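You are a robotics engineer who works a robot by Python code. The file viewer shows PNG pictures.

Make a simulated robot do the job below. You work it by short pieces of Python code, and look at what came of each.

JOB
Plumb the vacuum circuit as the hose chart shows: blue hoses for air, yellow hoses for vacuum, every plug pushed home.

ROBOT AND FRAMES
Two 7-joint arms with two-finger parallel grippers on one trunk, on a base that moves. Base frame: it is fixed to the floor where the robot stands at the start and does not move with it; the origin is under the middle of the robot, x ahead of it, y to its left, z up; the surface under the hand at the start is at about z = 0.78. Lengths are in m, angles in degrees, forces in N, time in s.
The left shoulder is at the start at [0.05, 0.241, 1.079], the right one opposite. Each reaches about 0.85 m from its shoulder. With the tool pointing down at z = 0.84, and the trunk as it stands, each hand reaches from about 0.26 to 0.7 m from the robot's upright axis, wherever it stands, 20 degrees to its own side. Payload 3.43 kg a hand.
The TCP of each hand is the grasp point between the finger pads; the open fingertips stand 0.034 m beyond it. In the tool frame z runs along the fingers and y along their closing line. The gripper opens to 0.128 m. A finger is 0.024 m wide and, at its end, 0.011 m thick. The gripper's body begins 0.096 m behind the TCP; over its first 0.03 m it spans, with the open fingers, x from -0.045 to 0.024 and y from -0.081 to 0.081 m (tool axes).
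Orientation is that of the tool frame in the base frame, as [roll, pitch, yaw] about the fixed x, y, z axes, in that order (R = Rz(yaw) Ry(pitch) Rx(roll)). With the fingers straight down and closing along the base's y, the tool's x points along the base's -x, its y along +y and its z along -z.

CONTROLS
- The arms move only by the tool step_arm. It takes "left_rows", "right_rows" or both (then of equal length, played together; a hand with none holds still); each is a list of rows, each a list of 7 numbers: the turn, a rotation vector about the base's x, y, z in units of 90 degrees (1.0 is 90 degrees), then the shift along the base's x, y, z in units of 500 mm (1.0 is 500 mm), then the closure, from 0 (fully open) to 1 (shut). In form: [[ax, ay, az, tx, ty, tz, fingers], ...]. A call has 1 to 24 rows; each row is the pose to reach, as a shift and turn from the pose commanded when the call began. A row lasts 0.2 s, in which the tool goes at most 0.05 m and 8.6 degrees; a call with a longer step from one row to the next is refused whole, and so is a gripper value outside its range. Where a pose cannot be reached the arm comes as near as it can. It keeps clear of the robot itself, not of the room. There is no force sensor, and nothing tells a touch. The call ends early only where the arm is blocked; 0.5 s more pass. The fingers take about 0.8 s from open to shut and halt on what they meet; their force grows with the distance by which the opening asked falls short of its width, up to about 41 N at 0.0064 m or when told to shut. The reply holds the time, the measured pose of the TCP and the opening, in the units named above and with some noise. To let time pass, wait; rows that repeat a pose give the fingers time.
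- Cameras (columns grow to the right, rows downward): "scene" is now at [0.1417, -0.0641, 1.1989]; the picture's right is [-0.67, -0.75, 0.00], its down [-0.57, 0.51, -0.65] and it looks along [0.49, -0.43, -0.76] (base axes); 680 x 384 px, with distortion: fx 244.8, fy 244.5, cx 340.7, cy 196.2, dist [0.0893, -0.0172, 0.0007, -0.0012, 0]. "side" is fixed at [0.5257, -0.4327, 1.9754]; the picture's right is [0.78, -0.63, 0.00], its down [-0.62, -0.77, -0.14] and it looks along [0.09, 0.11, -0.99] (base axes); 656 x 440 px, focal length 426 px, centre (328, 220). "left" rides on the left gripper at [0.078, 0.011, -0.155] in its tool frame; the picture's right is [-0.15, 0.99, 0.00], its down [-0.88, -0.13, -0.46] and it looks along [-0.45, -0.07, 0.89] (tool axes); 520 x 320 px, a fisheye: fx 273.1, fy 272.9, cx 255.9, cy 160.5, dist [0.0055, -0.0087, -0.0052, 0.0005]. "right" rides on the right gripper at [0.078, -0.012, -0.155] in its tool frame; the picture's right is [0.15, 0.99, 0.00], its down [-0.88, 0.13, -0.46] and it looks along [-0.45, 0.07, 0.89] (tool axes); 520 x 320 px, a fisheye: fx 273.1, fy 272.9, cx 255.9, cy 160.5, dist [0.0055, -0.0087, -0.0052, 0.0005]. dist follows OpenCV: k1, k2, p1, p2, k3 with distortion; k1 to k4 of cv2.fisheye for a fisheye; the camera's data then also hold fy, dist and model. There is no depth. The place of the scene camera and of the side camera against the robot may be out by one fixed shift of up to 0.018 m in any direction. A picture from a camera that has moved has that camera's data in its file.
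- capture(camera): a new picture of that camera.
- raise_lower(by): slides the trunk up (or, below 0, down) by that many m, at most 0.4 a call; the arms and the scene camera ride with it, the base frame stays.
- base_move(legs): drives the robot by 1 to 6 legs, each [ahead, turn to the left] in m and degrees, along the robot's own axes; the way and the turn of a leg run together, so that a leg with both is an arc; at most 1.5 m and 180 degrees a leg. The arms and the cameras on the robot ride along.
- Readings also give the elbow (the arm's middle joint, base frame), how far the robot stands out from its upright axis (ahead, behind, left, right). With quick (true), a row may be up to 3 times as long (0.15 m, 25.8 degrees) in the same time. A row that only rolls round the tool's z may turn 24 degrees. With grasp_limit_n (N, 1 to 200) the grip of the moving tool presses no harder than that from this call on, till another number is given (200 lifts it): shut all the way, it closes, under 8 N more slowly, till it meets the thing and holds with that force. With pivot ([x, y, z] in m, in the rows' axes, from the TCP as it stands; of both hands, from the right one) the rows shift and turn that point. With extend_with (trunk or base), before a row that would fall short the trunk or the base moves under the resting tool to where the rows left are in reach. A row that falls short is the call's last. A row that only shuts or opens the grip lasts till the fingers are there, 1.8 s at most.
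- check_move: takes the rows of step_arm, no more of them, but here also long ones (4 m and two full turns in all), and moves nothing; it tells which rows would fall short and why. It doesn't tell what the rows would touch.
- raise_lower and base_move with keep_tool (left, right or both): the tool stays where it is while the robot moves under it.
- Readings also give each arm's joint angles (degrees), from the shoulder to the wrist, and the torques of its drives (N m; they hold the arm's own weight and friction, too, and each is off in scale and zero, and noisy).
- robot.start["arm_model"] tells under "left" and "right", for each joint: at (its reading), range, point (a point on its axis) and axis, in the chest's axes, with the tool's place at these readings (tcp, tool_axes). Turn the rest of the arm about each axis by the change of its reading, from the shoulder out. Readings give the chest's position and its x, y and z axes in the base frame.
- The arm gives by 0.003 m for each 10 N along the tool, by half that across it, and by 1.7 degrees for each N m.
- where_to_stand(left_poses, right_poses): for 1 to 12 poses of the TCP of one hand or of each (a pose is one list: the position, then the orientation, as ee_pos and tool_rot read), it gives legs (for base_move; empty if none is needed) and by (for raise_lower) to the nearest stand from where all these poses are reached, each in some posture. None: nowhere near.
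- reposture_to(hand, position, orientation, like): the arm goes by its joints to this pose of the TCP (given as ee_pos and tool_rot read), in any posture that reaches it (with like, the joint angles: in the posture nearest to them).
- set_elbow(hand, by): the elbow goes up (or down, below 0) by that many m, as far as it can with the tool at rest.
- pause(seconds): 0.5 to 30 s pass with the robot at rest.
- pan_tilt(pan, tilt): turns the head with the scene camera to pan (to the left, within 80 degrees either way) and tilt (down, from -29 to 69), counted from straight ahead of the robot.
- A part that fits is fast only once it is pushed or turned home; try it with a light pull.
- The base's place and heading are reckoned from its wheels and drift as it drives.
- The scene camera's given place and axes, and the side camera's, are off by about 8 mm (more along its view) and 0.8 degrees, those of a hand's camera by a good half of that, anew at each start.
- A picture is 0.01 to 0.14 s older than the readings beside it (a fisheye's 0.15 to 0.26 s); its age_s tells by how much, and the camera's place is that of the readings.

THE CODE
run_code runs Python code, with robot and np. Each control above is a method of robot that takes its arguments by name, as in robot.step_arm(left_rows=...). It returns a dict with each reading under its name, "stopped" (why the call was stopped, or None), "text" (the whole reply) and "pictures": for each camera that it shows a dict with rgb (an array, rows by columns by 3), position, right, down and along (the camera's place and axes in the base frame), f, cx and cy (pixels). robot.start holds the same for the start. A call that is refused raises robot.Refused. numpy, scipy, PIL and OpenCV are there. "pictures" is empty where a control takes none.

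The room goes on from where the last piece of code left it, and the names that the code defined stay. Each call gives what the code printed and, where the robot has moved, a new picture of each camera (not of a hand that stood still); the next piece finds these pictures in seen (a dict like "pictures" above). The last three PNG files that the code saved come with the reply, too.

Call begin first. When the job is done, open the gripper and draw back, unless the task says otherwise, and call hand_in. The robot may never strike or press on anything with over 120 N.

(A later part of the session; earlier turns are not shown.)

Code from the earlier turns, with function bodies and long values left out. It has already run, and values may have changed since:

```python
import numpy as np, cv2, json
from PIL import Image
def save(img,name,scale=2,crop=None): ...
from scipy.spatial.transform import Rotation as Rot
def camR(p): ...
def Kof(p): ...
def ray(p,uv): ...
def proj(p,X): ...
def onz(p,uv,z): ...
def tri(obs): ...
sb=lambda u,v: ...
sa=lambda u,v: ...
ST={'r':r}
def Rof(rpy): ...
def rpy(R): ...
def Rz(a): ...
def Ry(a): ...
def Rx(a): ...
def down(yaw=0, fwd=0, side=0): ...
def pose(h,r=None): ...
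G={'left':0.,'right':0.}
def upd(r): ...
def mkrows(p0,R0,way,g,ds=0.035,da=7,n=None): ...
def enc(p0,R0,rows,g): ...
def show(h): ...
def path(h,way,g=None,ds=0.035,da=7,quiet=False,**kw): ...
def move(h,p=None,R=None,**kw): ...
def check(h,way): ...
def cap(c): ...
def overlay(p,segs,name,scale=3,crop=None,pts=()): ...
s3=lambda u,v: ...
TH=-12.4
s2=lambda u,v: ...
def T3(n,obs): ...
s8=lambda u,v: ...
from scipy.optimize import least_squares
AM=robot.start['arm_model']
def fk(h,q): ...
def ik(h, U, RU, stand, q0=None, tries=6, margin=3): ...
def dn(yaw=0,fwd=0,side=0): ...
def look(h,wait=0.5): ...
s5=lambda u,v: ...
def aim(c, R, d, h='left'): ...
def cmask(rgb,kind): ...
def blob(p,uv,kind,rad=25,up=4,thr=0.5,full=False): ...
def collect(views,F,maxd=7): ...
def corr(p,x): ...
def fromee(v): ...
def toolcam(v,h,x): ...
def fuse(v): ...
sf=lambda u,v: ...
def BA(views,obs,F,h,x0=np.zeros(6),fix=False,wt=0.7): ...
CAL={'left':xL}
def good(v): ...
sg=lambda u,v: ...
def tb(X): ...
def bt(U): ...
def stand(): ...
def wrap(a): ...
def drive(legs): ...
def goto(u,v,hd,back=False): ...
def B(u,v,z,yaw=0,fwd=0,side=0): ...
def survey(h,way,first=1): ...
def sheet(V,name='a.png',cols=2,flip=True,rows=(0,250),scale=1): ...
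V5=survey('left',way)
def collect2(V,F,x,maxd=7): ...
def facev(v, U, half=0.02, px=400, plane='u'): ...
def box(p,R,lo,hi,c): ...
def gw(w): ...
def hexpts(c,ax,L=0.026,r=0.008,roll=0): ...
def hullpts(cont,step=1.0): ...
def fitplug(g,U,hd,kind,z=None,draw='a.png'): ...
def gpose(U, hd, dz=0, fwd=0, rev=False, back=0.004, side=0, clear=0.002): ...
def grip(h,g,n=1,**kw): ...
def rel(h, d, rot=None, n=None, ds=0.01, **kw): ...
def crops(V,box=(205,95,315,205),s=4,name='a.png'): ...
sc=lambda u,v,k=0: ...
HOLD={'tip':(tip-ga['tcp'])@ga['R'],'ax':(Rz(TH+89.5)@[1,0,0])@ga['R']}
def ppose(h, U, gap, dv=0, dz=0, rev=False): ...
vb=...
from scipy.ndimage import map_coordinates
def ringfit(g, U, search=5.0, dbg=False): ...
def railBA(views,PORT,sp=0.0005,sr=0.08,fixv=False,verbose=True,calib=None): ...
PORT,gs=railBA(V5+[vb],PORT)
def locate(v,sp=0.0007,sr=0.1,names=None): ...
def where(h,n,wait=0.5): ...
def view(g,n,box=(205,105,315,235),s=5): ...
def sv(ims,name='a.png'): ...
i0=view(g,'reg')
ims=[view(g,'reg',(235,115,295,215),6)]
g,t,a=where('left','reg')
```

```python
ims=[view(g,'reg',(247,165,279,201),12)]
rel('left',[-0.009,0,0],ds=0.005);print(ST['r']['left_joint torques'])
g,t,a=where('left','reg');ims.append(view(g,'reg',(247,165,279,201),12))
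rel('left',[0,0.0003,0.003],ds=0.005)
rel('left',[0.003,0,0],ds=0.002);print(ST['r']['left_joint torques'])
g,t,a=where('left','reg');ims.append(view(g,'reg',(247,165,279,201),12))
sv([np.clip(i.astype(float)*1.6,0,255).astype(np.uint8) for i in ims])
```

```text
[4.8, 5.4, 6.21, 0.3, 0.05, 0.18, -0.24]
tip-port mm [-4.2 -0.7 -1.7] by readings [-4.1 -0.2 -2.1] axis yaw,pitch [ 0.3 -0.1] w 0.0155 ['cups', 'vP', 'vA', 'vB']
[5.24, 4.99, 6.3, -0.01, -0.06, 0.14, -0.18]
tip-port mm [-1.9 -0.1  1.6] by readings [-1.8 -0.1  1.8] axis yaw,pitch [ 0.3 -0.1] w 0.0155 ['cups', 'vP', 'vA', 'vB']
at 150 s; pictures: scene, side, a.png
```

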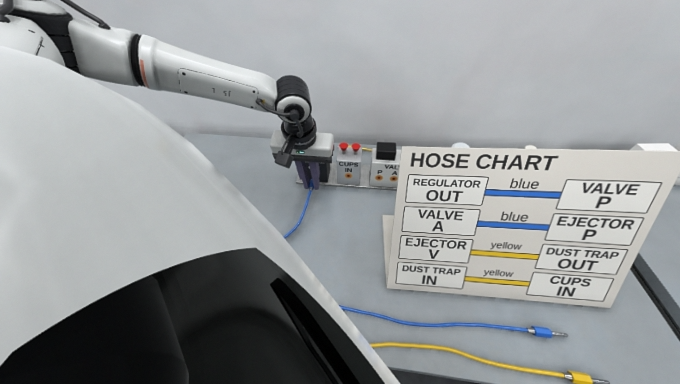

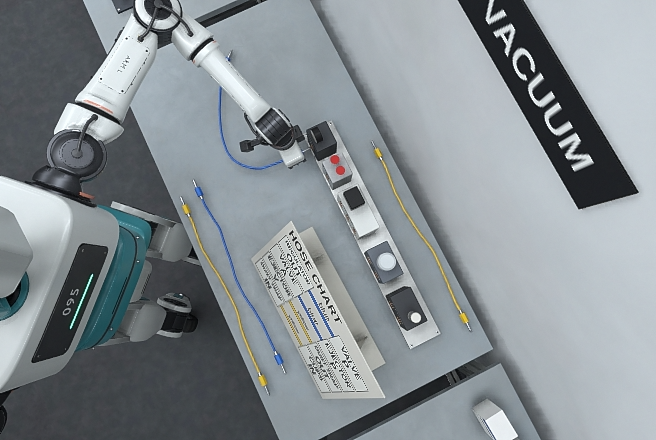

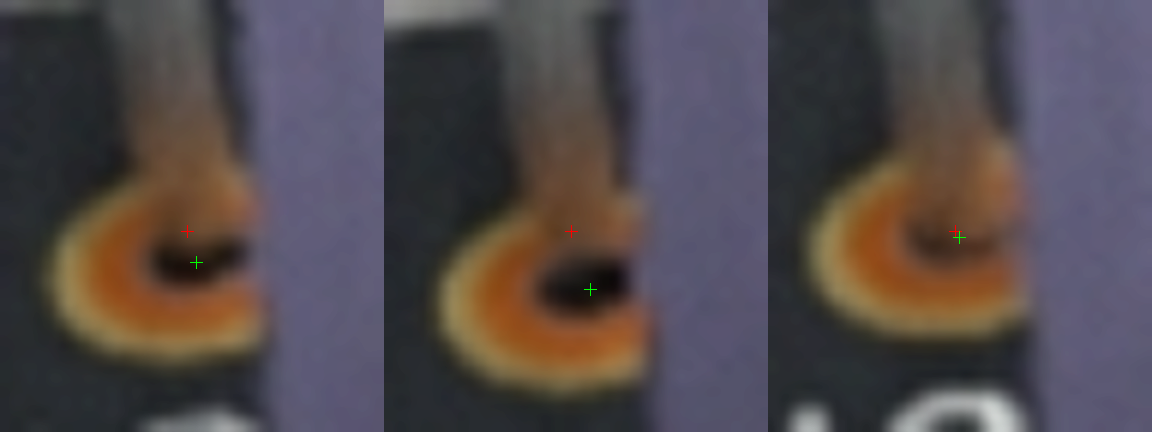

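```python
def jac(h,r):
    q=r[h+'_joint angles'];m=AM[h];R=np.eye(3);t=np.zeros(3);ax=[];pts=[]
    for i in range(7):
        pt=np.array(m['point'][i]);a=np.array(m['axis'][i]);a=a/np.linalg.norm(a)
        pts.append(R@pt+t);ax.append(R@a)
        Ri=Rot.from_rotvec(a*np.radians(q[i]-m['at'][i])).as_matrix();t=R@(pt-Ri@pt)+t;R=R@Ri
    tip=R@(np.array(m['tcp'])+np.array(m['tool_axes']).T@np.array([0,0,0.03]))+t
    C=np.array(r['chest axes']).T
    return np.array([Rz(-TH)@C@np.cross(a,tip-p) for a,p in zip(ax,pts)])
TB={}
def tare(h): TB[h]=np.array(ST['r'][h+'_joint torques'])
def force(h):
    r=ST['r'];d=np.array(r[h+'_joint torques'])-TB[h];W=np.array([1/.7,1/.7,1/.6,1/.4,1/.12,1/.12,0])
    return np.linalg.lstsq(jac(h,r)*W[:,None],d*W,rcond=None)[0]   # force that the hand exerts, bench axes
tare('left')
ims=[]
for i in range(2):
    rel('left',[0.003,0,0],ds=0.002)
    g,t,a=where('left','reg');ims.append(view(g,'reg',(247,150,279,201),10));print('F',force('left').round(1))
sv([np.clip(i.astype(float)*1.6,0,255).astype(np.uint8) for i in ims])
```

```text
tip-port mm [ 1.  -0.2  2.3] by readings [0.9 0.8 1.9] axis yaw,pitch [ 0.2 -0.2] w 0.0155 ['cups', 'vP']
F [0.5 1.1 0.7]
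tip-port mm [ 4.5 -0.1  2.1] by readings [5.1 0.3 2.3] axis yaw,pitch [ 0.1 -0.2] w 0.0155 ['cups', 'vP', 'vA', 'vB']
F [0.6 2.3 0.3]
at 152 s; pictures: scene, left, side, a.png
```

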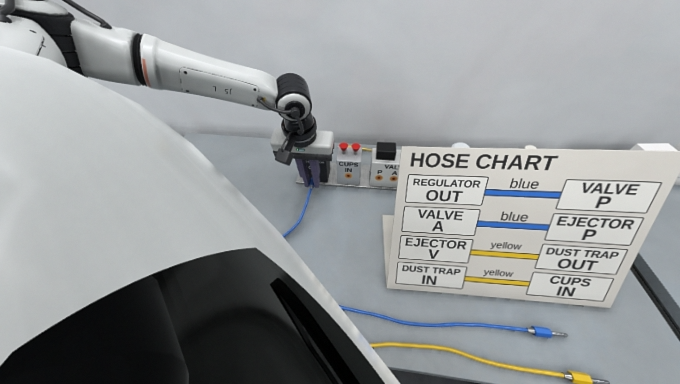

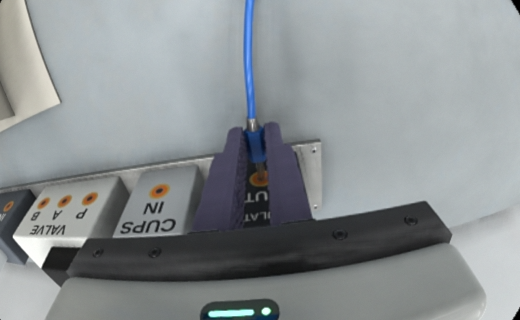

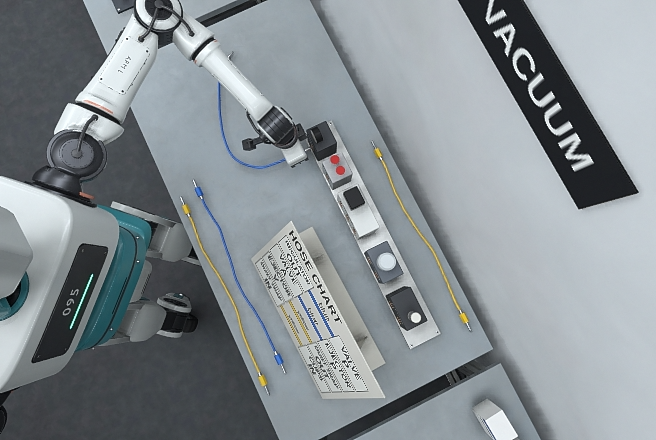

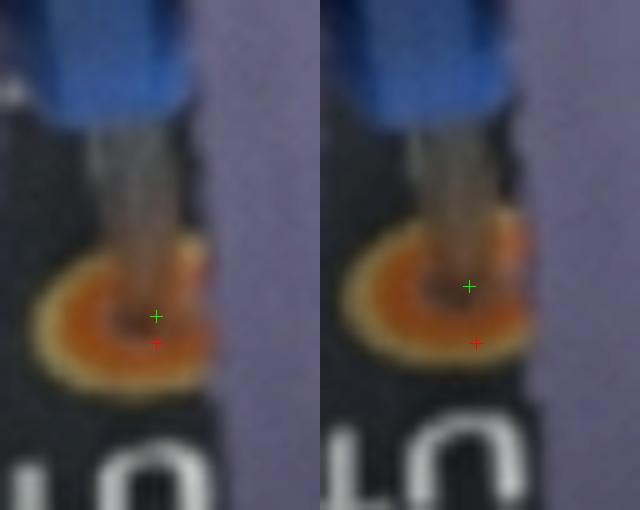

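```python
ims=[]
for i in range(10):
    rel('left',[0.003,0,0],ds=0.002)
    g,t,a=where('left','reg');F=force('left');print('   F',F.round(1))
    ims.append(view(g,'reg',(240,120,285,195),6))
    if np.linalg.norm(F)>12: break
sv([np.clip(i.astype(float)*1.5,0,255).astype(np.uint8) for i in ims[-5:]])
```

```text
tip-port mm [ 6.7 -0.3  2. ] by readings [6.7 0.2 1.5] axis yaw,pitch [ 0.1 -0.1] w 0.0155 ['cups', 'vP', 'vA', 'vB']
   F [ 1.3  1.9 -0. ]
tip-port mm [ 8.3 -0.1  2.7] by readings [ 8.4 -0.   3. ] axis yaw,pitch [ 0.2 -0.5] w 0.0155 ['cups', 'vP', 'vA', 'vB']
   F [ 3.7  1.5 -0.5]
tip-port mm [12.4 -0.4  2. ] by readings [13.2 -0.4  2.3] axis yaw,pitch [ 0.1 -0.3] w 0.0155 ['cups', 'vP', 'vA', 'vB']
   F [1.5 2.5 0.3]
tip-port mm [14.3 -0.4  2.2] by readings [14.5  0.   2.2] axis yaw,pitch [ 0.1 -0.5] w 0.0155 ['cups', 'vP']
   F [3.5 1.6 0.2]
tip-port mm [15.1 -0.3  2.3] by readings [15.5 -0.   2.1] axis yaw,pitch [ 0.1 -0.7] w 0.0155 ['cups', 'vP']
   F [ 6.2  1.6 -0.3]
tip-port mm [16.4 -0.4  2.2] by readings [16.5  0.4  1.5] axis yaw,pitch [ 0.1 -0.8] w 0.0155 ['cups', 'vP']
   F [ 9.7  1.7 -2.5]
tip-port mm [20.5 -0.5  2. ] by readings [21.2  0.2  2. ] axis yaw,pitch [ 0.2 -0.6] w 0.0155 ['cups', 'vP', 'vA', 'vB']
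   F [ 8.2  0.6 -2. ]
tip-port mm [23.6 -0.6  1.9] by readings [24.2  0.2  1.7] axis yaw,pitch [ 0.1 -0.7] w 0.0155 ['cups', 'vP', 'vB']
   F [ 8.3  0.8 -2.1]
tip-port mm [26.5 -0.5  2.1] by readings [26.7 -0.2  1.6] axis yaw,pitch [ 0.1 -0.6] w 0.0155 ['cups', 'vP']
   F [ 8.2  1.6 -2. ]
tip-port mm [26.5 -0.2  2.5] by readings [26.   0.6  1.9] axis yaw,pitch [ 0.2 -0.8] w 0.0155 ['cups']
   F [11.7  1.3 -2.8]
at 164 s; pictures: scene, left, side, a.png
```

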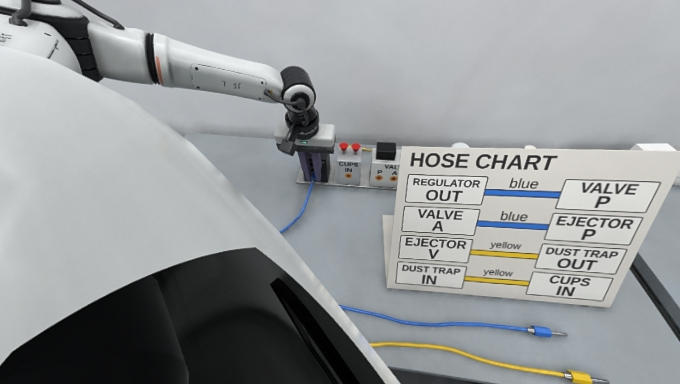

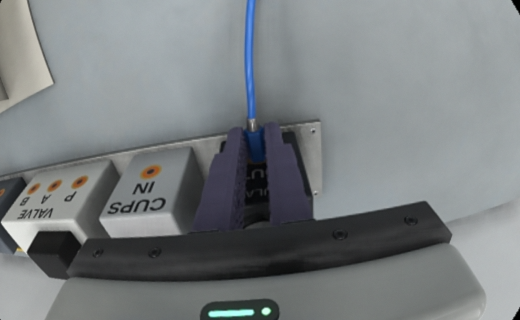

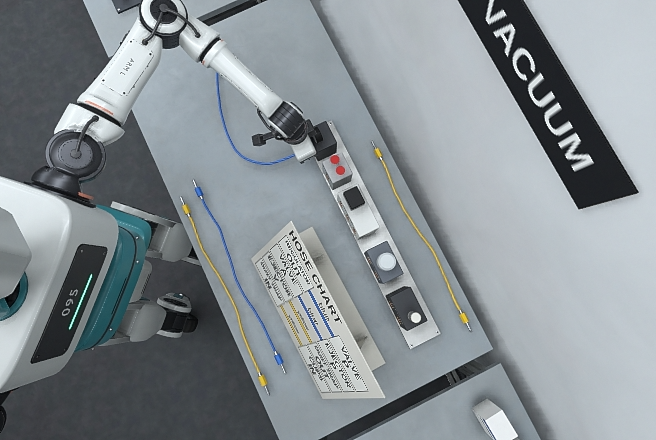

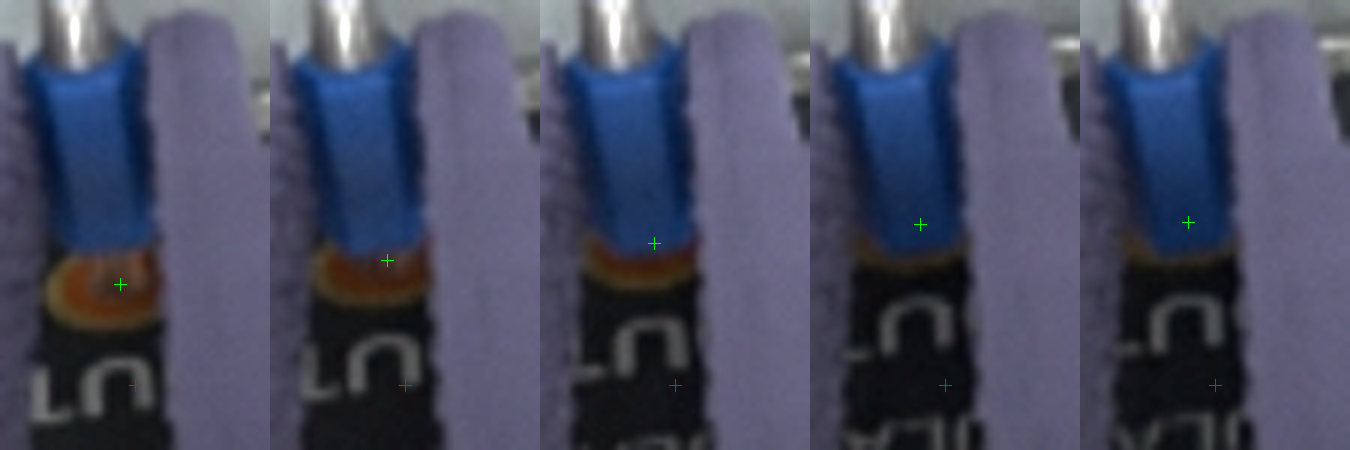

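```python
for d in (0.003,0.003,-0.007,-0.007,-0.003,-0.003):
    rel('left',[d,0,0],ds=0.002)
    g,t,a=where('left','reg');F=force('left');print('   ',d,'F',F.round(1))
    if F[0]<-5: break
```

```text
tip-port mm [26.8 -0.4  2.3] by readings [26.9  0.1  2.2] axis yaw,pitch [ 0.1 -1.2] w 0.0155 ['cups']
    0.003 F [16.5  1.3 -3.5]
tip-port mm [26.8 -0.5  1.5] by readings [27.5  0.6  1.5] axis yaw,pitch [ 0.1 -1.7] w 0.0155 ['cups']
    0.003 F [21.6  1.9 -4.2]
tip-port mm [26.8 -0.4  2.1] by readings [26.6 -0.1  1.8] axis yaw,pitch [ 0.2 -1. ] w 0.0155 ['cups']
    -0.007 F [ 9.6  1.4 -0.4]
tip-port mm [26.9 -0.6  1.9] by readings [27.4  0.1  1.4] axis yaw,pitch [ 0.2 -0.1] w 0.0155 ['cups', 'vP']
    -0.007 F [-1.7  2.6  2.1]
tip-port mm [26.8 -0.5  1.8] by readings [27.3  0.2  1.5] axis yaw,pitch [0.3 0.2] w 0.0155 ['cups', 'vP']
    -0.003 F [-6.3  2.4  2.8]
at 171 s; pictures: scene, side
```

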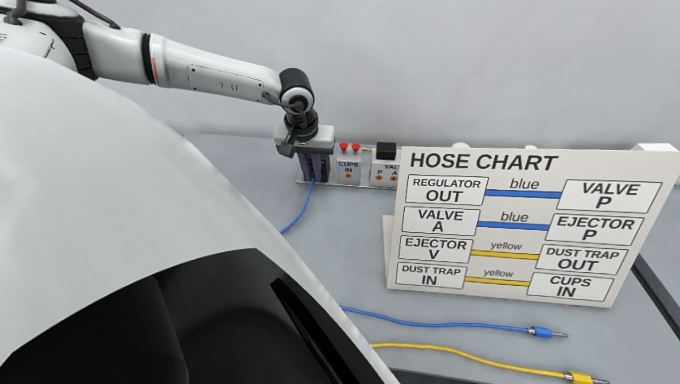

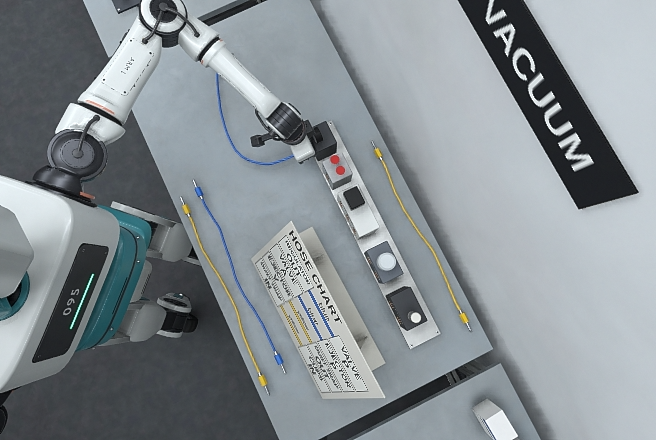

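```python
rel('left',[0.005,0,0],ds=0.003)
grip('left',gw(0.034))
rel('left',[-0.006,0,0.025],ds=0.008)
rel('left',[-0.02,0,0.03])
G['left']=gw(0.1)
V8=survey('left',[B(0.66,0.03,0.92,20,5),B(0.70,0.01,0.975,80,0)],first=0)
if V8:
    g=good(V8[-1]);u,w=proj(g,bt(PORT['reg'])).astype(int)
    sv([overlay(g,[],None,6,(u-50,w-50,u+50,w+50),pts=[(bt(PORT['reg']),(0,255,0))]),facev(g,PORT['reg'],0.05,600,'z')])
```

```text
every row is in reach
left [0.6867, -0.1397, 0.9766] [179.9, 0.0, -112.2] w 0.1004 q [67.9, 84.7, -67.3, 103.5, -91.7, 91.1, -36.8] elb [0.5916, 0.1455, 1.2075] chest z 1.2179
at 179 s; pictures: scene, left, side, a.png
```

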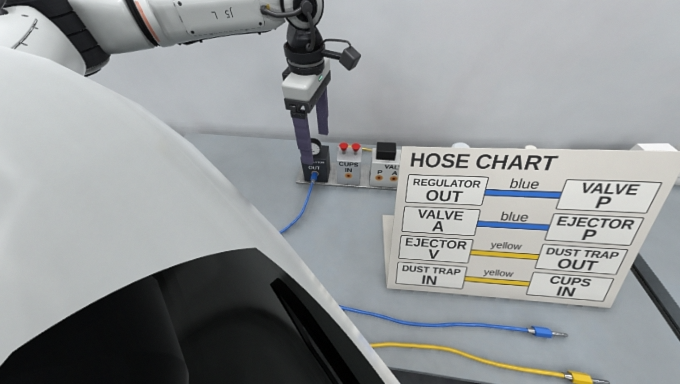

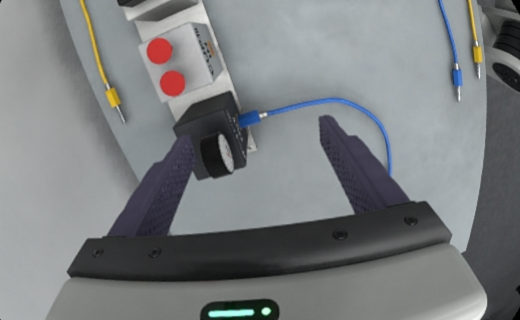

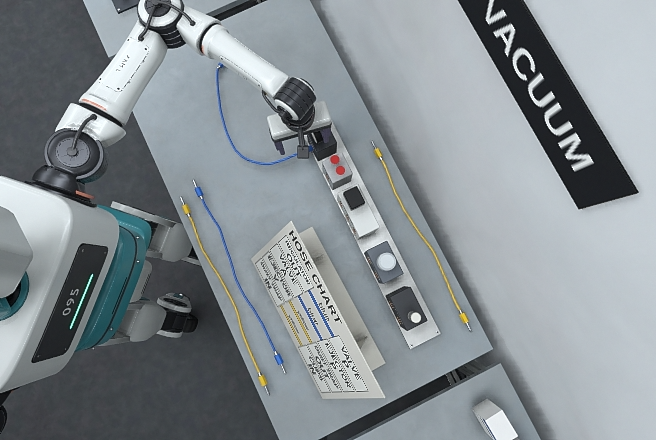

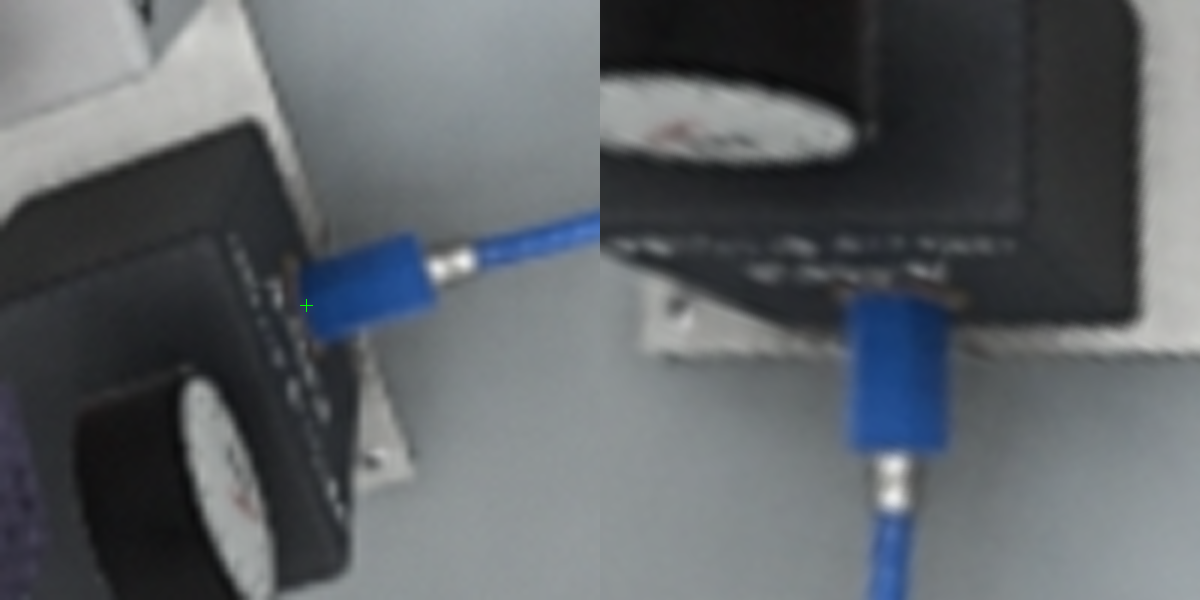

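```python
ZP=0.787
sc1=cap('scene');pl,Rl=pose('left')
ob=[(n,blob(sc1,proj(sc1,bt(PORT[n])),'orange',rad=12,thr=0.4)) for n in ('cups',)]
print(ob,proj(sc1,bt(PORT['cups'])))
segs=box(pl,Rl,(0.06,-0.01,-0.19),(0.10,0.032,-0.15),(255,0,0))+box(pl,Rl,(-0.012,0.05,-0.096),(0.012,0.061,0.034),(0,255,0))+box(pl,Rl,(-0.012,-0.061,-0.096),(0.012,-0.05,0.034),(0,255,0))
overlay(sc1,segs,'a.png',5,(260,0,420,200),pts=[(bt(PORT[n]),(0,255,0)) for n in PORT])
V9=survey('left',[B(0.62,0.0,1.05,30,0),B(0.60,-0.02,1.12,10,0),B(0.62,-0.2,1.15,10,0),B(0.60,-0.28,1.15,40,0)],first=0)
if V9: sheet(V9,'b.png',scale=1.4,flip=False)
```

```text
[('cups', array([347.9551, 175.2273]))] [346.9328 180.553 ]
every row is in reach
left [0.5269, -0.403, 1.1495] [-179.7, -0.1, -152.5] w 0.1004 q [108.1, 33.3, -88.8, 78.1, -77.3, 103.6, -48.9] elb [0.5769, -0.1134, 1.3084] chest z 1.2246
at 187 s; pictures: scene, left, side, a.png, b.png
```

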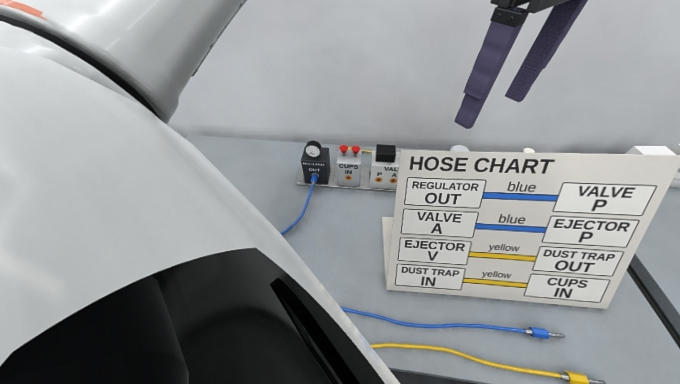

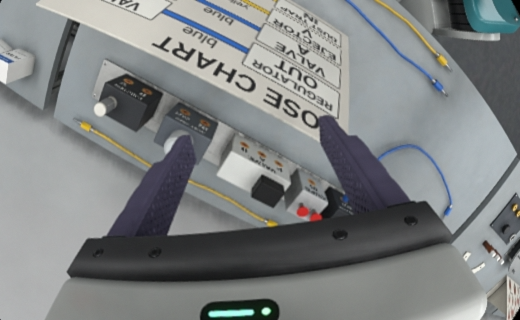

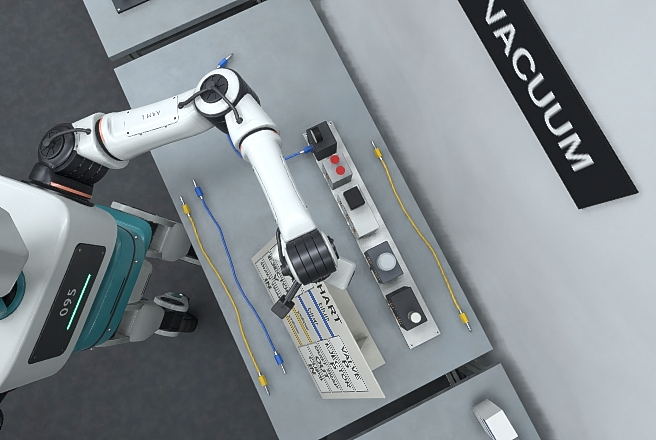

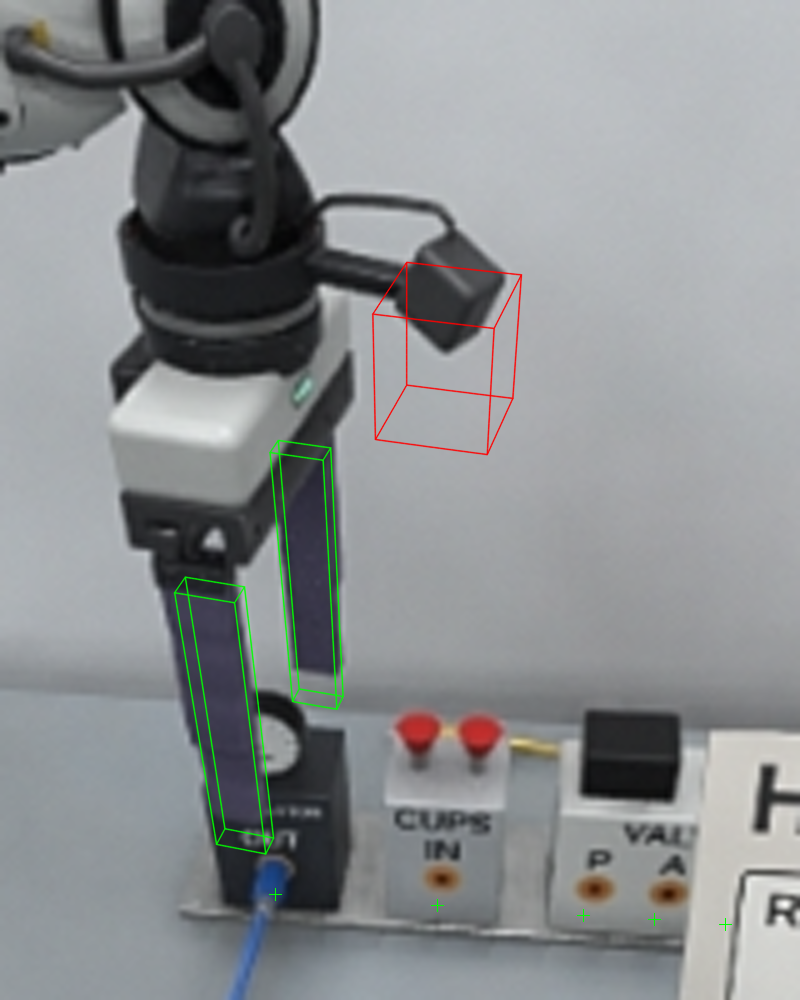

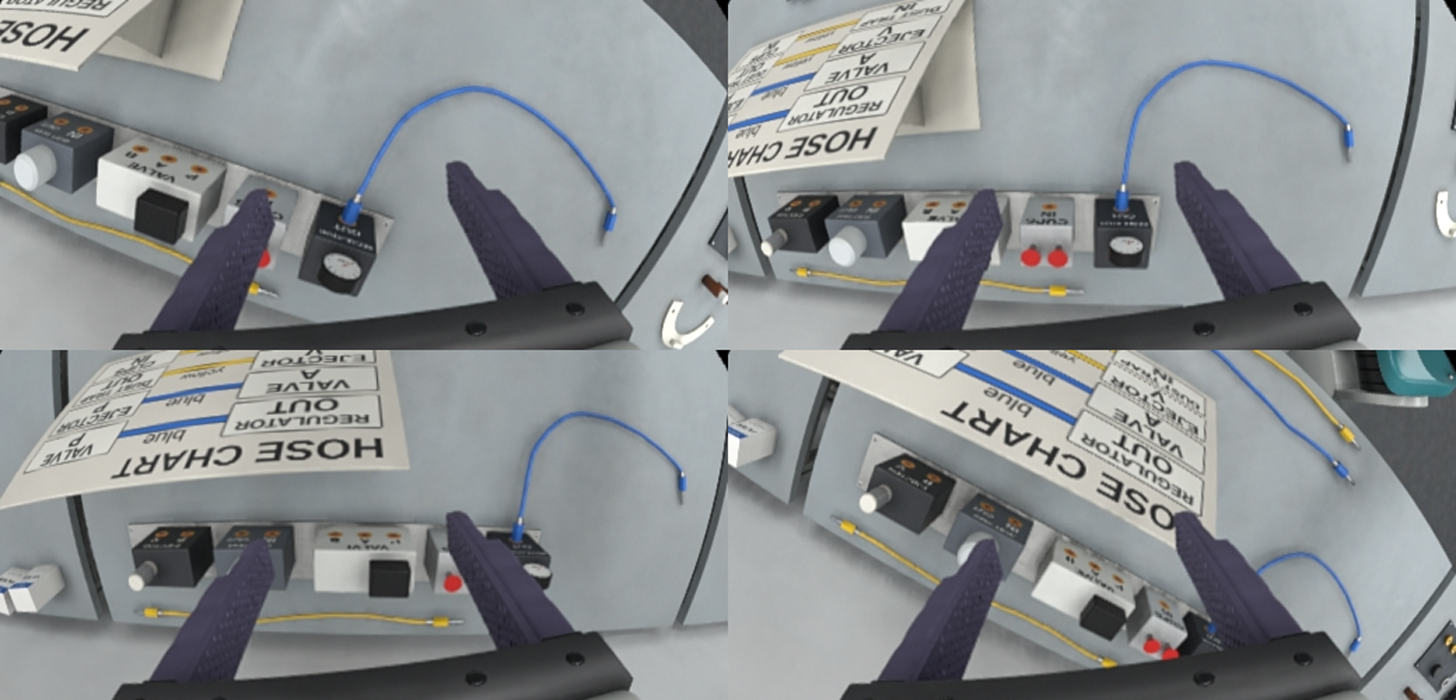

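```python
gs9=[locate(v)[0] for v in V9]
def sh(i,u,v,s=1.4): return (gs9[i],np.array([(u+.5)/s-.5-520*(i%2),(v+.5)/s-.5-250*(i//2)]))
T3('chart TL',[sh(0,77,71),sh(1,884,160),sh(2,409,469),sh(3,1219,562)])
T3('chart TR',[sh(2,0,507),sh(3,779,353)])
T3('chart backL',[sh(0,222,79),sh(1,979,130)])
T3('gusset',[sh(0,162,57),sh(1,928,127)])
T3('ej silencer',[sh(1,768,247),sh(2,138,580),sh(3,871,503)])
T3('dust top',[sh(0,33,175),sh(1,846,250)])
T3('solenoid',[sh(0,157,222),sh(2,390,583),sh(3,1096,622)])
T3('valve TFR',[sh(0,97,177),sh(1,903,226),sh(2,314,554),sh(3,1053,556)])
T3('yel L',[sh(1,1059,291),sh(2,441,622)])
T3('yel R',[sh(1,803,272),sh(2,151,612),sh(3,848,526)])
T3('blue free',[sh(0,611,219),sh(1,1349,139),sh(2,682,483),sh(3,1356,643)])
T3('blue apex',[sh(1,1212,62),sh(2,582,413)])
print(rpy(camR(sc1)))
Image.fromarray(np.vstack([facev(gs9[2],[0.85,-0.43,0.785],0.16,640,'z')[120:520],facev(gs9[2],[0.85,-0.13,0.785],0.16,640,'z')[120:520]]).reshape(2,400,640,3).transpose(1,0,2,3)[:,::-1].reshape(400,1280,3)).save('a.png')
```

```text
chart TL [ 0.5893 -0.1648  1.0427] [array([ 0.1, -3.6]), array([ 0. , -2.2]), array([ 0.9, -1.5]), array([-3.2,  4.5])]
chart TR [ 0.6116 -0.6111  1.0136] [array([-0.,  0.]), array([ 0., -0.])]
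chart backL [ 0.6347 -0.1688  0.7639] [array([-1.1,  0.6]), array([ 0.7, -0.7])]
gusset [ 0.6121 -0.2135  0.8443] [array([-0.,  0.]), array([ 0., -0.])]
ej silencer [ 0.7533 -0.485   0.9194] [array([-0. , -0.1]), array([0. , 0.5]), array([ 0.2, -0.4])]
dust top [ 0.7659 -0.3437  0.8955] [array([-0.3, -1.6]), array([0.6, 1.2])]
solenoid [ 0.7654 -0.1618  0.8933] [array([0.8, 0. ]), array([-2.1,  1.3]), array([ 1.7, -0.3])]
valve TFR [ 0.734 -0.253  0.877] [array([ 1.1, -9.6]), array([0.1, 0.5]), array([0.2, 0.7]), array([-2. ,  6.6])]
yel L [ 0.8939 -0.0556  0.7845] [array([0. , 0.2]), array([-0. , -0.2])]
yel R [ 0.8927 -0.5721  0.784 ] [array([-0.1, -0.3]), array([0.2, 0.3]), array([-0.1, -0. ])]
blue free [0.6059 0.3914 0.7835] [array([-0.2,  0.5]), array([-0. , -0.9]), array([ 0.1, -0.6]), array([-0.5,  0.7])]
blue apex [0.5289 0.1536 0.7488] [array([0. , 0.3]), array([-0. , -0.3])]
[-139.9312    0.0002  -97.0869]
at 187 s; pictures: a.png
```

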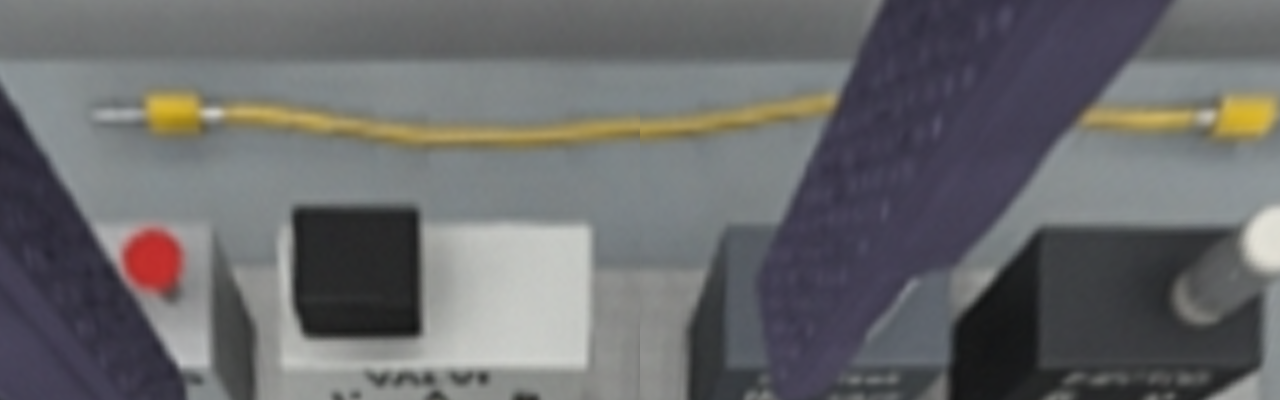

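```python
q0=[90,50,-100,90,-90,75,-70]
for st in [(0.095,-0.28,-45,1.22),(0.11,-0.33,-35,1.22),(0.095,-0.22,-50,1.22)]:
    print('STAND',st)
    for n,U,RU in [('nearY',(0.335,0.028,0.815),down(90,-7)),('nearB',(0.387,0.058,0.815),down(90,-7)),('eV home',(0.708,-0.495,0.852),down(0,-7)),('eV high',(0.72,-0.495,0.98),down(0,-10)),('eV lane',(0.68,-0.45,0.97),down(-75,0)),('lane0',(0.66,-0.05,0.97),down(-60,0)),('free',(0.62,-0.03,0.815),down(90,-7)),('farY',(0.889,-0.06,0.817),down(90,0,0)@Rx(8)),('cups',(0.71,-0.065,0.852),down(0,5))]:
        o=ik('left',U,RU,st,q0=q0,tries=1,margin=2);print('  ',n,*(o[0] if o else ['-']))
```

```text
STAND (0.095, -0.28, -45, 1.22)
   nearY -
   nearB [  43.  129. -136.  129. -159.    4.   -2.] [0.38 0.13 1.35]
   eV home [  82.   29. -103.   47.  -77.   76. -118.] [ 0.59 -0.25  1.17]
   eV high [  95.   29. -104.   45.  -70.   90. -121.] [ 0.59 -0.25  1.24]
   eV lane -
   lane0 -
   free [  55.  111. -103.  108.  -84.   38.  -54.] [0.46 0.12 1.27]
   farY [  74.   69. -112.   40.  -66.   55.  -79.] [ 0.59 -0.03  1.18]
   cups [  69.  102.  -98.  101.  -95.   57. -134.] [0.49 0.1  1.23]
STAND (0.11, -0.33, -35, 1.22)
   nearY [  43.  128. -135.  133. -162.    9.   -9.] [0.32 0.12 1.34]
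   nearB [  28.  122. -119.  125. -139.    0.  -21.] [0.38 0.11 1.35]
   eV home [  81.   21. -102.   48.  -79.   77. -120.] [ 0.58 -0.25  1.17]
   eV high [  94.   22. -104.   46.  -70.   90. -122.] [ 0.59 -0.25  1.24]
   eV lane -
   lane0 -
   free [  60.  104. -101.  104.  -85.   46.  -59.] [0.42 0.12 1.24]
   farY [  75.   56. -112.   29.  -63.   58.  -86.] [ 0.58 -0.06  1.16]
   cups [  66.   93.  -92.   97.  -96.   60. -139.] [0.47 0.09 1.22]
STAND (0.095, -0.22, -50, 1.22)
   nearY -
   nearB [  51.  134. -143.  136. -162.   14.   -1.] [0.38 0.18 1.34]
   eV home [  82.   24. -106.   35.  -72.   76. -121.] [ 0.58 -0.25  1.17]
   eV high [  93.   25. -102.   33.  -71.   91. -123.] [ 0.58 -0.25  1.23]
   eV lane -
   lane0 -
   free [  53.  112. -103.  114.  -91.   37.  -42.] [0.49 0.15 1.27]
   farY [  73.   75. -108.   49.  -73.   54.  -68.] [0.6  0.01 1.19]
   cups [  69.  103.  -99.  105.  -98.   58. -125.] [0.52 0.13 1.24]
at 187 s; pictures: none, as the robot has not moved
```

```python
for st in [(0.11,-0.39,-35,1.22),(0.11,-0.39,-25,1.22),(0.08,-0.39,-30,1.22)]:
    print('STAND',st)
    for n,U,RU in [('nearY',(0.335,0.028,0.815),down(90,-7)),('nearYup',(0.40,0.1,1.0),down(90,-7)),('nearB',(0.387,0.058,0.815),down(90,-7)),('eV home',(0.708,-0.495,0.852),down(0,-7)),('eV high',(0.72,-0.495,0.98),down(-30,-10)),('lane0',(0.70,-0.05,0.97),down(-20,0)),('free',(0.62,-0.03,0.815),down(90,-7)),('b1free',(0.6,0.39,0.815),down(40,5)),('cups',(0.71,-0.065,0.852),down(0,5))]:
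        o=ik('left',U,RU,st,q0=q0,tries=1,margin=2);print('  ',n,*(o[0] if o else ['-']))
```

```text
STAND (0.11, -0.39, -35, 1.22)
   nearY [  37.  127. -135.  122. -143.   -4.  -27.] [0.34 0.06 1.35]
   nearYup -
   nearB [  11.  117. -115.  114. -124.  -17.  -32.] [0.43 0.03 1.34]
   eV home [  84.   33. -107.   63.  -78.   73. -118.] [ 0.6  -0.25  1.19]
   eV high [  98.   30. -108.   59.  -72.   90. -149.] [ 0.6  -0.26  1.25]
   lane0 -
   free [ 51. 107. -97.  97. -73.  42. -75.] [0.42 0.06 1.26]
   b1free -
   cups [  62.   98.  -91.   93.  -90.   57. -150.] [0.45 0.04 1.23]
STAND (0.11, -0.39, -25, 1.22)
   nearY [  24.  121. -112.  126. -111.    3.  -55.] [0.32 0.08 1.35]
   nearYup -
   nearB [  31.  121. -108.  117.  -65.   15.  -98.] [0.3  0.09 1.34]
   eV home [  81.   14. -103.   43.  -79.   78. -127.] [ 0.55 -0.27  1.17]
   eV high [  93.    9. -104.   35.  -73.   94. -160.] [ 0.55 -0.3   1.23]
   lane0 -
   free [ 53.  94. -88.  94. -82.  52. -69.] [0.39 0.09 1.22]
   b1free -
   cups [ 111.   79. -140.   87.  -87.   56. -148.] [0.45 0.05 1.23]
STAND (0.08, -0.39, -30, 1.22)
   nearY [  16.  120. -110.  123. -116.   -5.  -44.] [0.34 0.06 1.35]
   nearYup -
   nearB [  31.  121. -111.  113.  -47.   15. -114.] [0.31 0.07 1.34]
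   eV home [  82.   19. -106.   40.  -75.   77. -130.] [ 0.54 -0.28  1.17]
   eV high [  93.   14. -105.   32.  -73.   95. -163.] [ 0.54 -0.31  1.23]
   lane0 -
   free [ 61.  96. -98.  90. -78.  52. -73.] [0.39 0.07 1.22]
   b1free -
   cups [ 107.   84. -134.   82.  -87.   59. -153.] [0.44 0.04 1.22]
at 187 s; pictures: none, as the robot has not moved
```

```python
move('left',*B(0.52,-0.15,1.2,20,0),quiet=True)
robot.pan_tilt(pan=0,tilt=50)
r=goto(0.09,-0.35,12)
show('left');show('right')
```

```text
stand [ 0.0889 -0.3371 11.3   ] [0.442, 0.28, 0.533, 0.61]
left [0.3905, -0.1264, 1.2] [179.9, 0.1, -116.5] w 0.1004 q [122.5, 51.6, -88.8, 108.9, -61.3, 108.1, -53.2] elb [0.2471, 0.1166, 1.3351] chest z 1.2219
right [0.2856, -0.7543, 1.1708] [-179.9, 0.0, 136.5] w 0.1283 q [23.3, 104.0, 7.2, 121.1, -61.7, 108.5, -104.0] elb [0.0378, -0.8898, 1.3025] chest z 1.2219
at 199 s; pictures: scene, right, left, side
```

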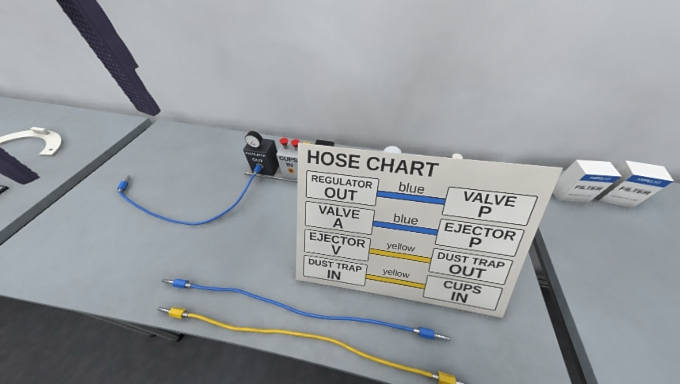

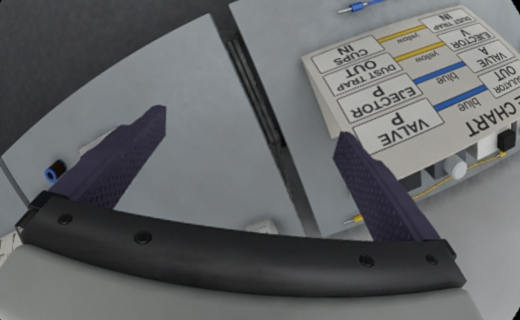

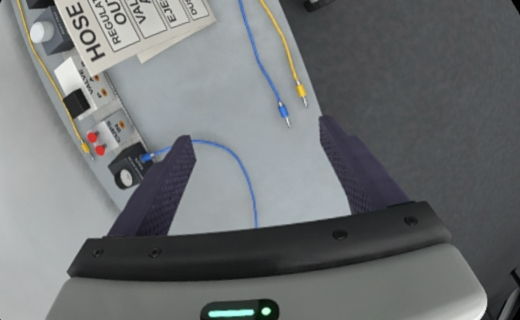

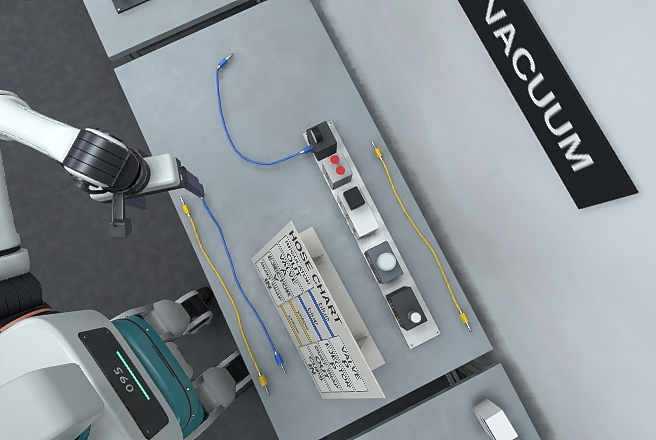

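```python
def hover(U,hd,kind,fwd,back,w=0.04,dz=0.045,via=(),side=0,h='left'):
    way=list(via)+[gpose(U,hd,dz,fwd,back=back,side=side,clear=0.001)]
    r=check(h,way+[gpose(U,hd,0,fwd,back=back,side=side,clear=0.001)])
    if 'every row' not in r['text']: return None,None
    path(h,way,g=gw(w),ds=0.03,da=6)
    g=good(look(h));return fitplug(g,U,hd,kind)
U,hd=hover((0.335,0.033,ZP),90,'yellow',-7,0.010,via=[B(0.36,0.03,1.0,90,-3)])
```

```text
every row is in reach
left [0.3325, -0.0479, 0.8617] [-179.9, -7.1, -102.7] w 0.0396 q [82.3, 78.5, -109.7, 125.6, -102.0, 64.8, -53.1] elb [0.1521, 0.1903, 1.2066] chest z 1.2252
plug [0.3335 0.0397 0.787 ] heading 89.6 rms 0.56 grow 0.12
at 202 s; pictures: scene, left, side, a.png
```

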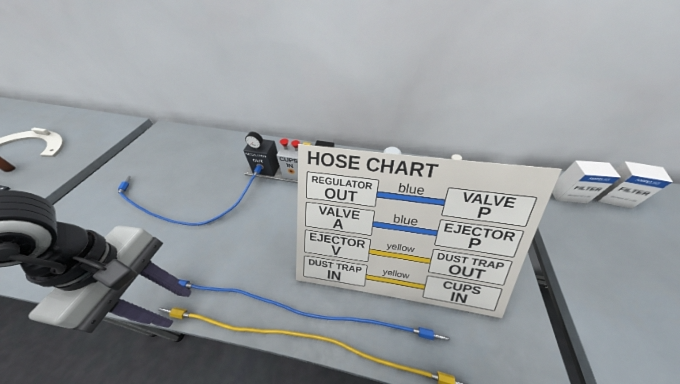

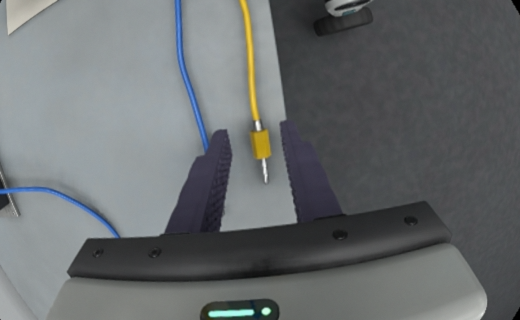

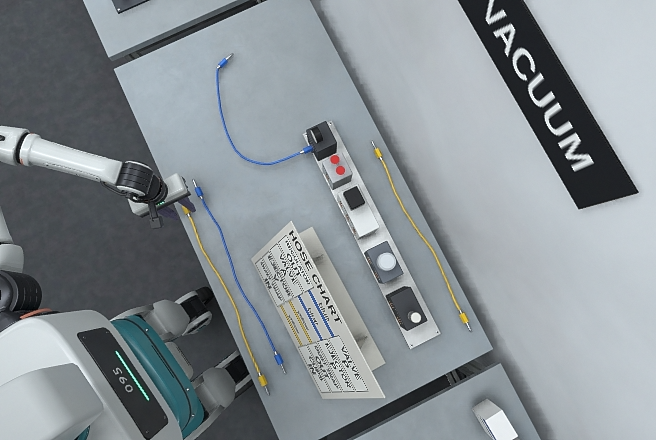

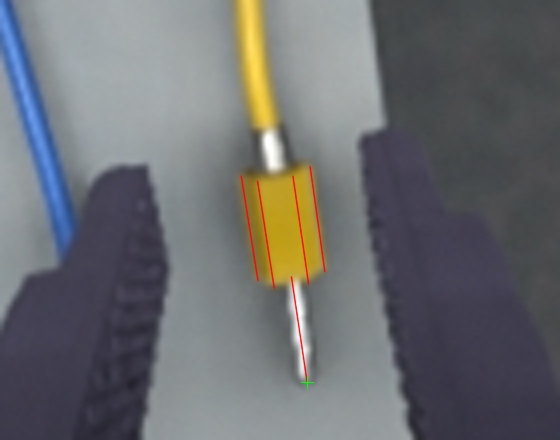

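```python
def lowtip(h):
    p,R=pose(h);w=ST['r'][h+'_gripper_width']/2
    return min((p+R@[x,y,0.034])[2] for x in(-.012,.012) for y in(-w,w))
move('left',*gpose(U,hd,0.02,-7,back=0.010,clear=0.001),quiet=True,ds=0.015)
move('left',*gpose(U,hd,0.003,-7,back=0.010,clear=0.001),quiet=True,ds=0.005)
tare('left');print(lowtip('left'))
for i in range(7):
    rel('left',[0,0,-0.001]);F=force('left');print(round(lowtip('left'),4),F.round(1))
    if F[2]<-4: break
```

```text
0.7841567502070165
0.782 [-0.1  0.  -0.8]
0.7816 [-0.2 -0.2 -0.3]
0.7806 [ 0.1 -0.1 -0.9]
0.7808 [-0.4  0.   0.6]
0.7804 [-0.   0.1 -1.4]
0.7804 [ 0.7 -0.6 -6.2]
at 207 s; pictures: scene, left, side
```

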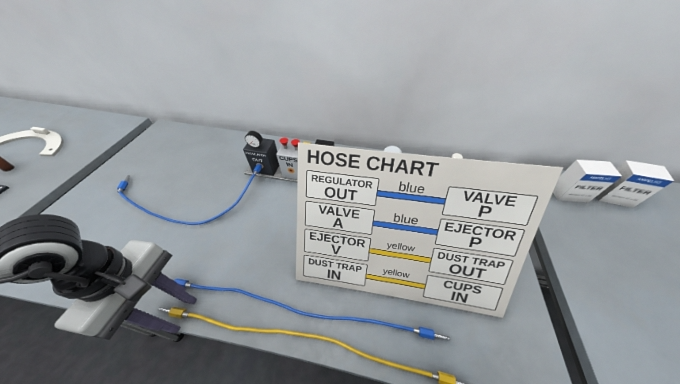

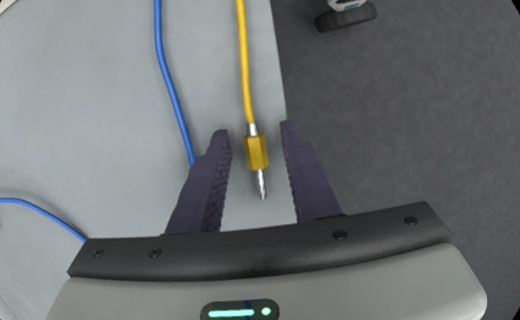

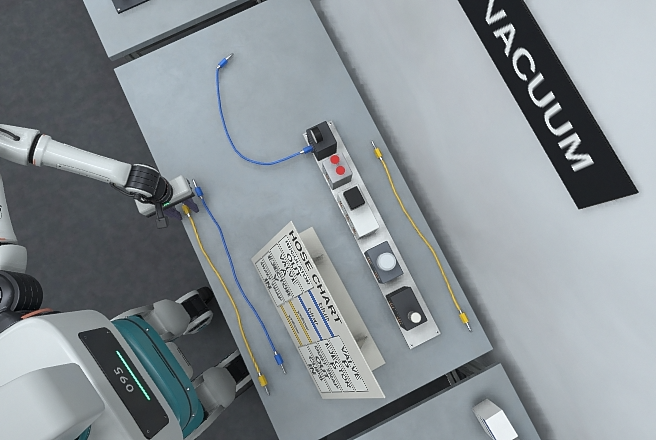

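```python
ZP=0.7872
def close(U,hd,kind,h='left'):
    v0=look(h);g=good(v0);U,hd=fitplug(g,U,hd,kind,draw=None)
    c=(bt(U)-g['tcp'])@g['R'];a=(Rz(TH+hd)@[1,0,0])@g['R']
    print('centre in tool mm',(c*1000).round(1),'axis',a.round(3),'low tip',round(lowtip(h),4))
    if abs(c[1])>0.0012: rel(h,Rz(-TH)@g['R'][:,1]*c[1])
    grip(h,gw(0.024));grip(h,1.0,grasp_limit_n=200)
    v1=look(h);a[1]=0;a/=np.linalg.norm(a);c[1]=0
    HOLD.update(tip=c+a*0.0405,ax=a,c=c,ref=v1,kind=kind)
    rel(h,[0,0,0.03],ds=0.008);v2=look(h);show(h)
    ims=[overlay(toolcam(v,h,CAL[h]),[],None,4,(205,95,315,215),pts=[(HOLD['tip'],(255,0,0)),(c,(255,0,0))]) for v in (v0,v1,v2)];sv(ims)
rel('left',[0,0,0.0025]);print(force('left').round(1))
close(U,hd,'yellow')
```

```text
[-0.6  0.2  2.1]
plug [0.3335 0.0384 0.7872] heading 90.5 rms 0.68 grow 0.35
centre in tool mm [-7.7 -1.4 28. ] axis [-0.993  0.013 -0.121] low tip 0.7814
left [0.3338, -0.0397, 0.8449] [179.9, -7.0, -102.7] w 0.0156 q [85.5, 78.0, -115.4, 123.8, -102.3, 62.0, -54.3] elb [0.1544, 0.1894, 1.2081] chest z 1.2212
at 212 s; pictures: scene, left, side, a.png
```

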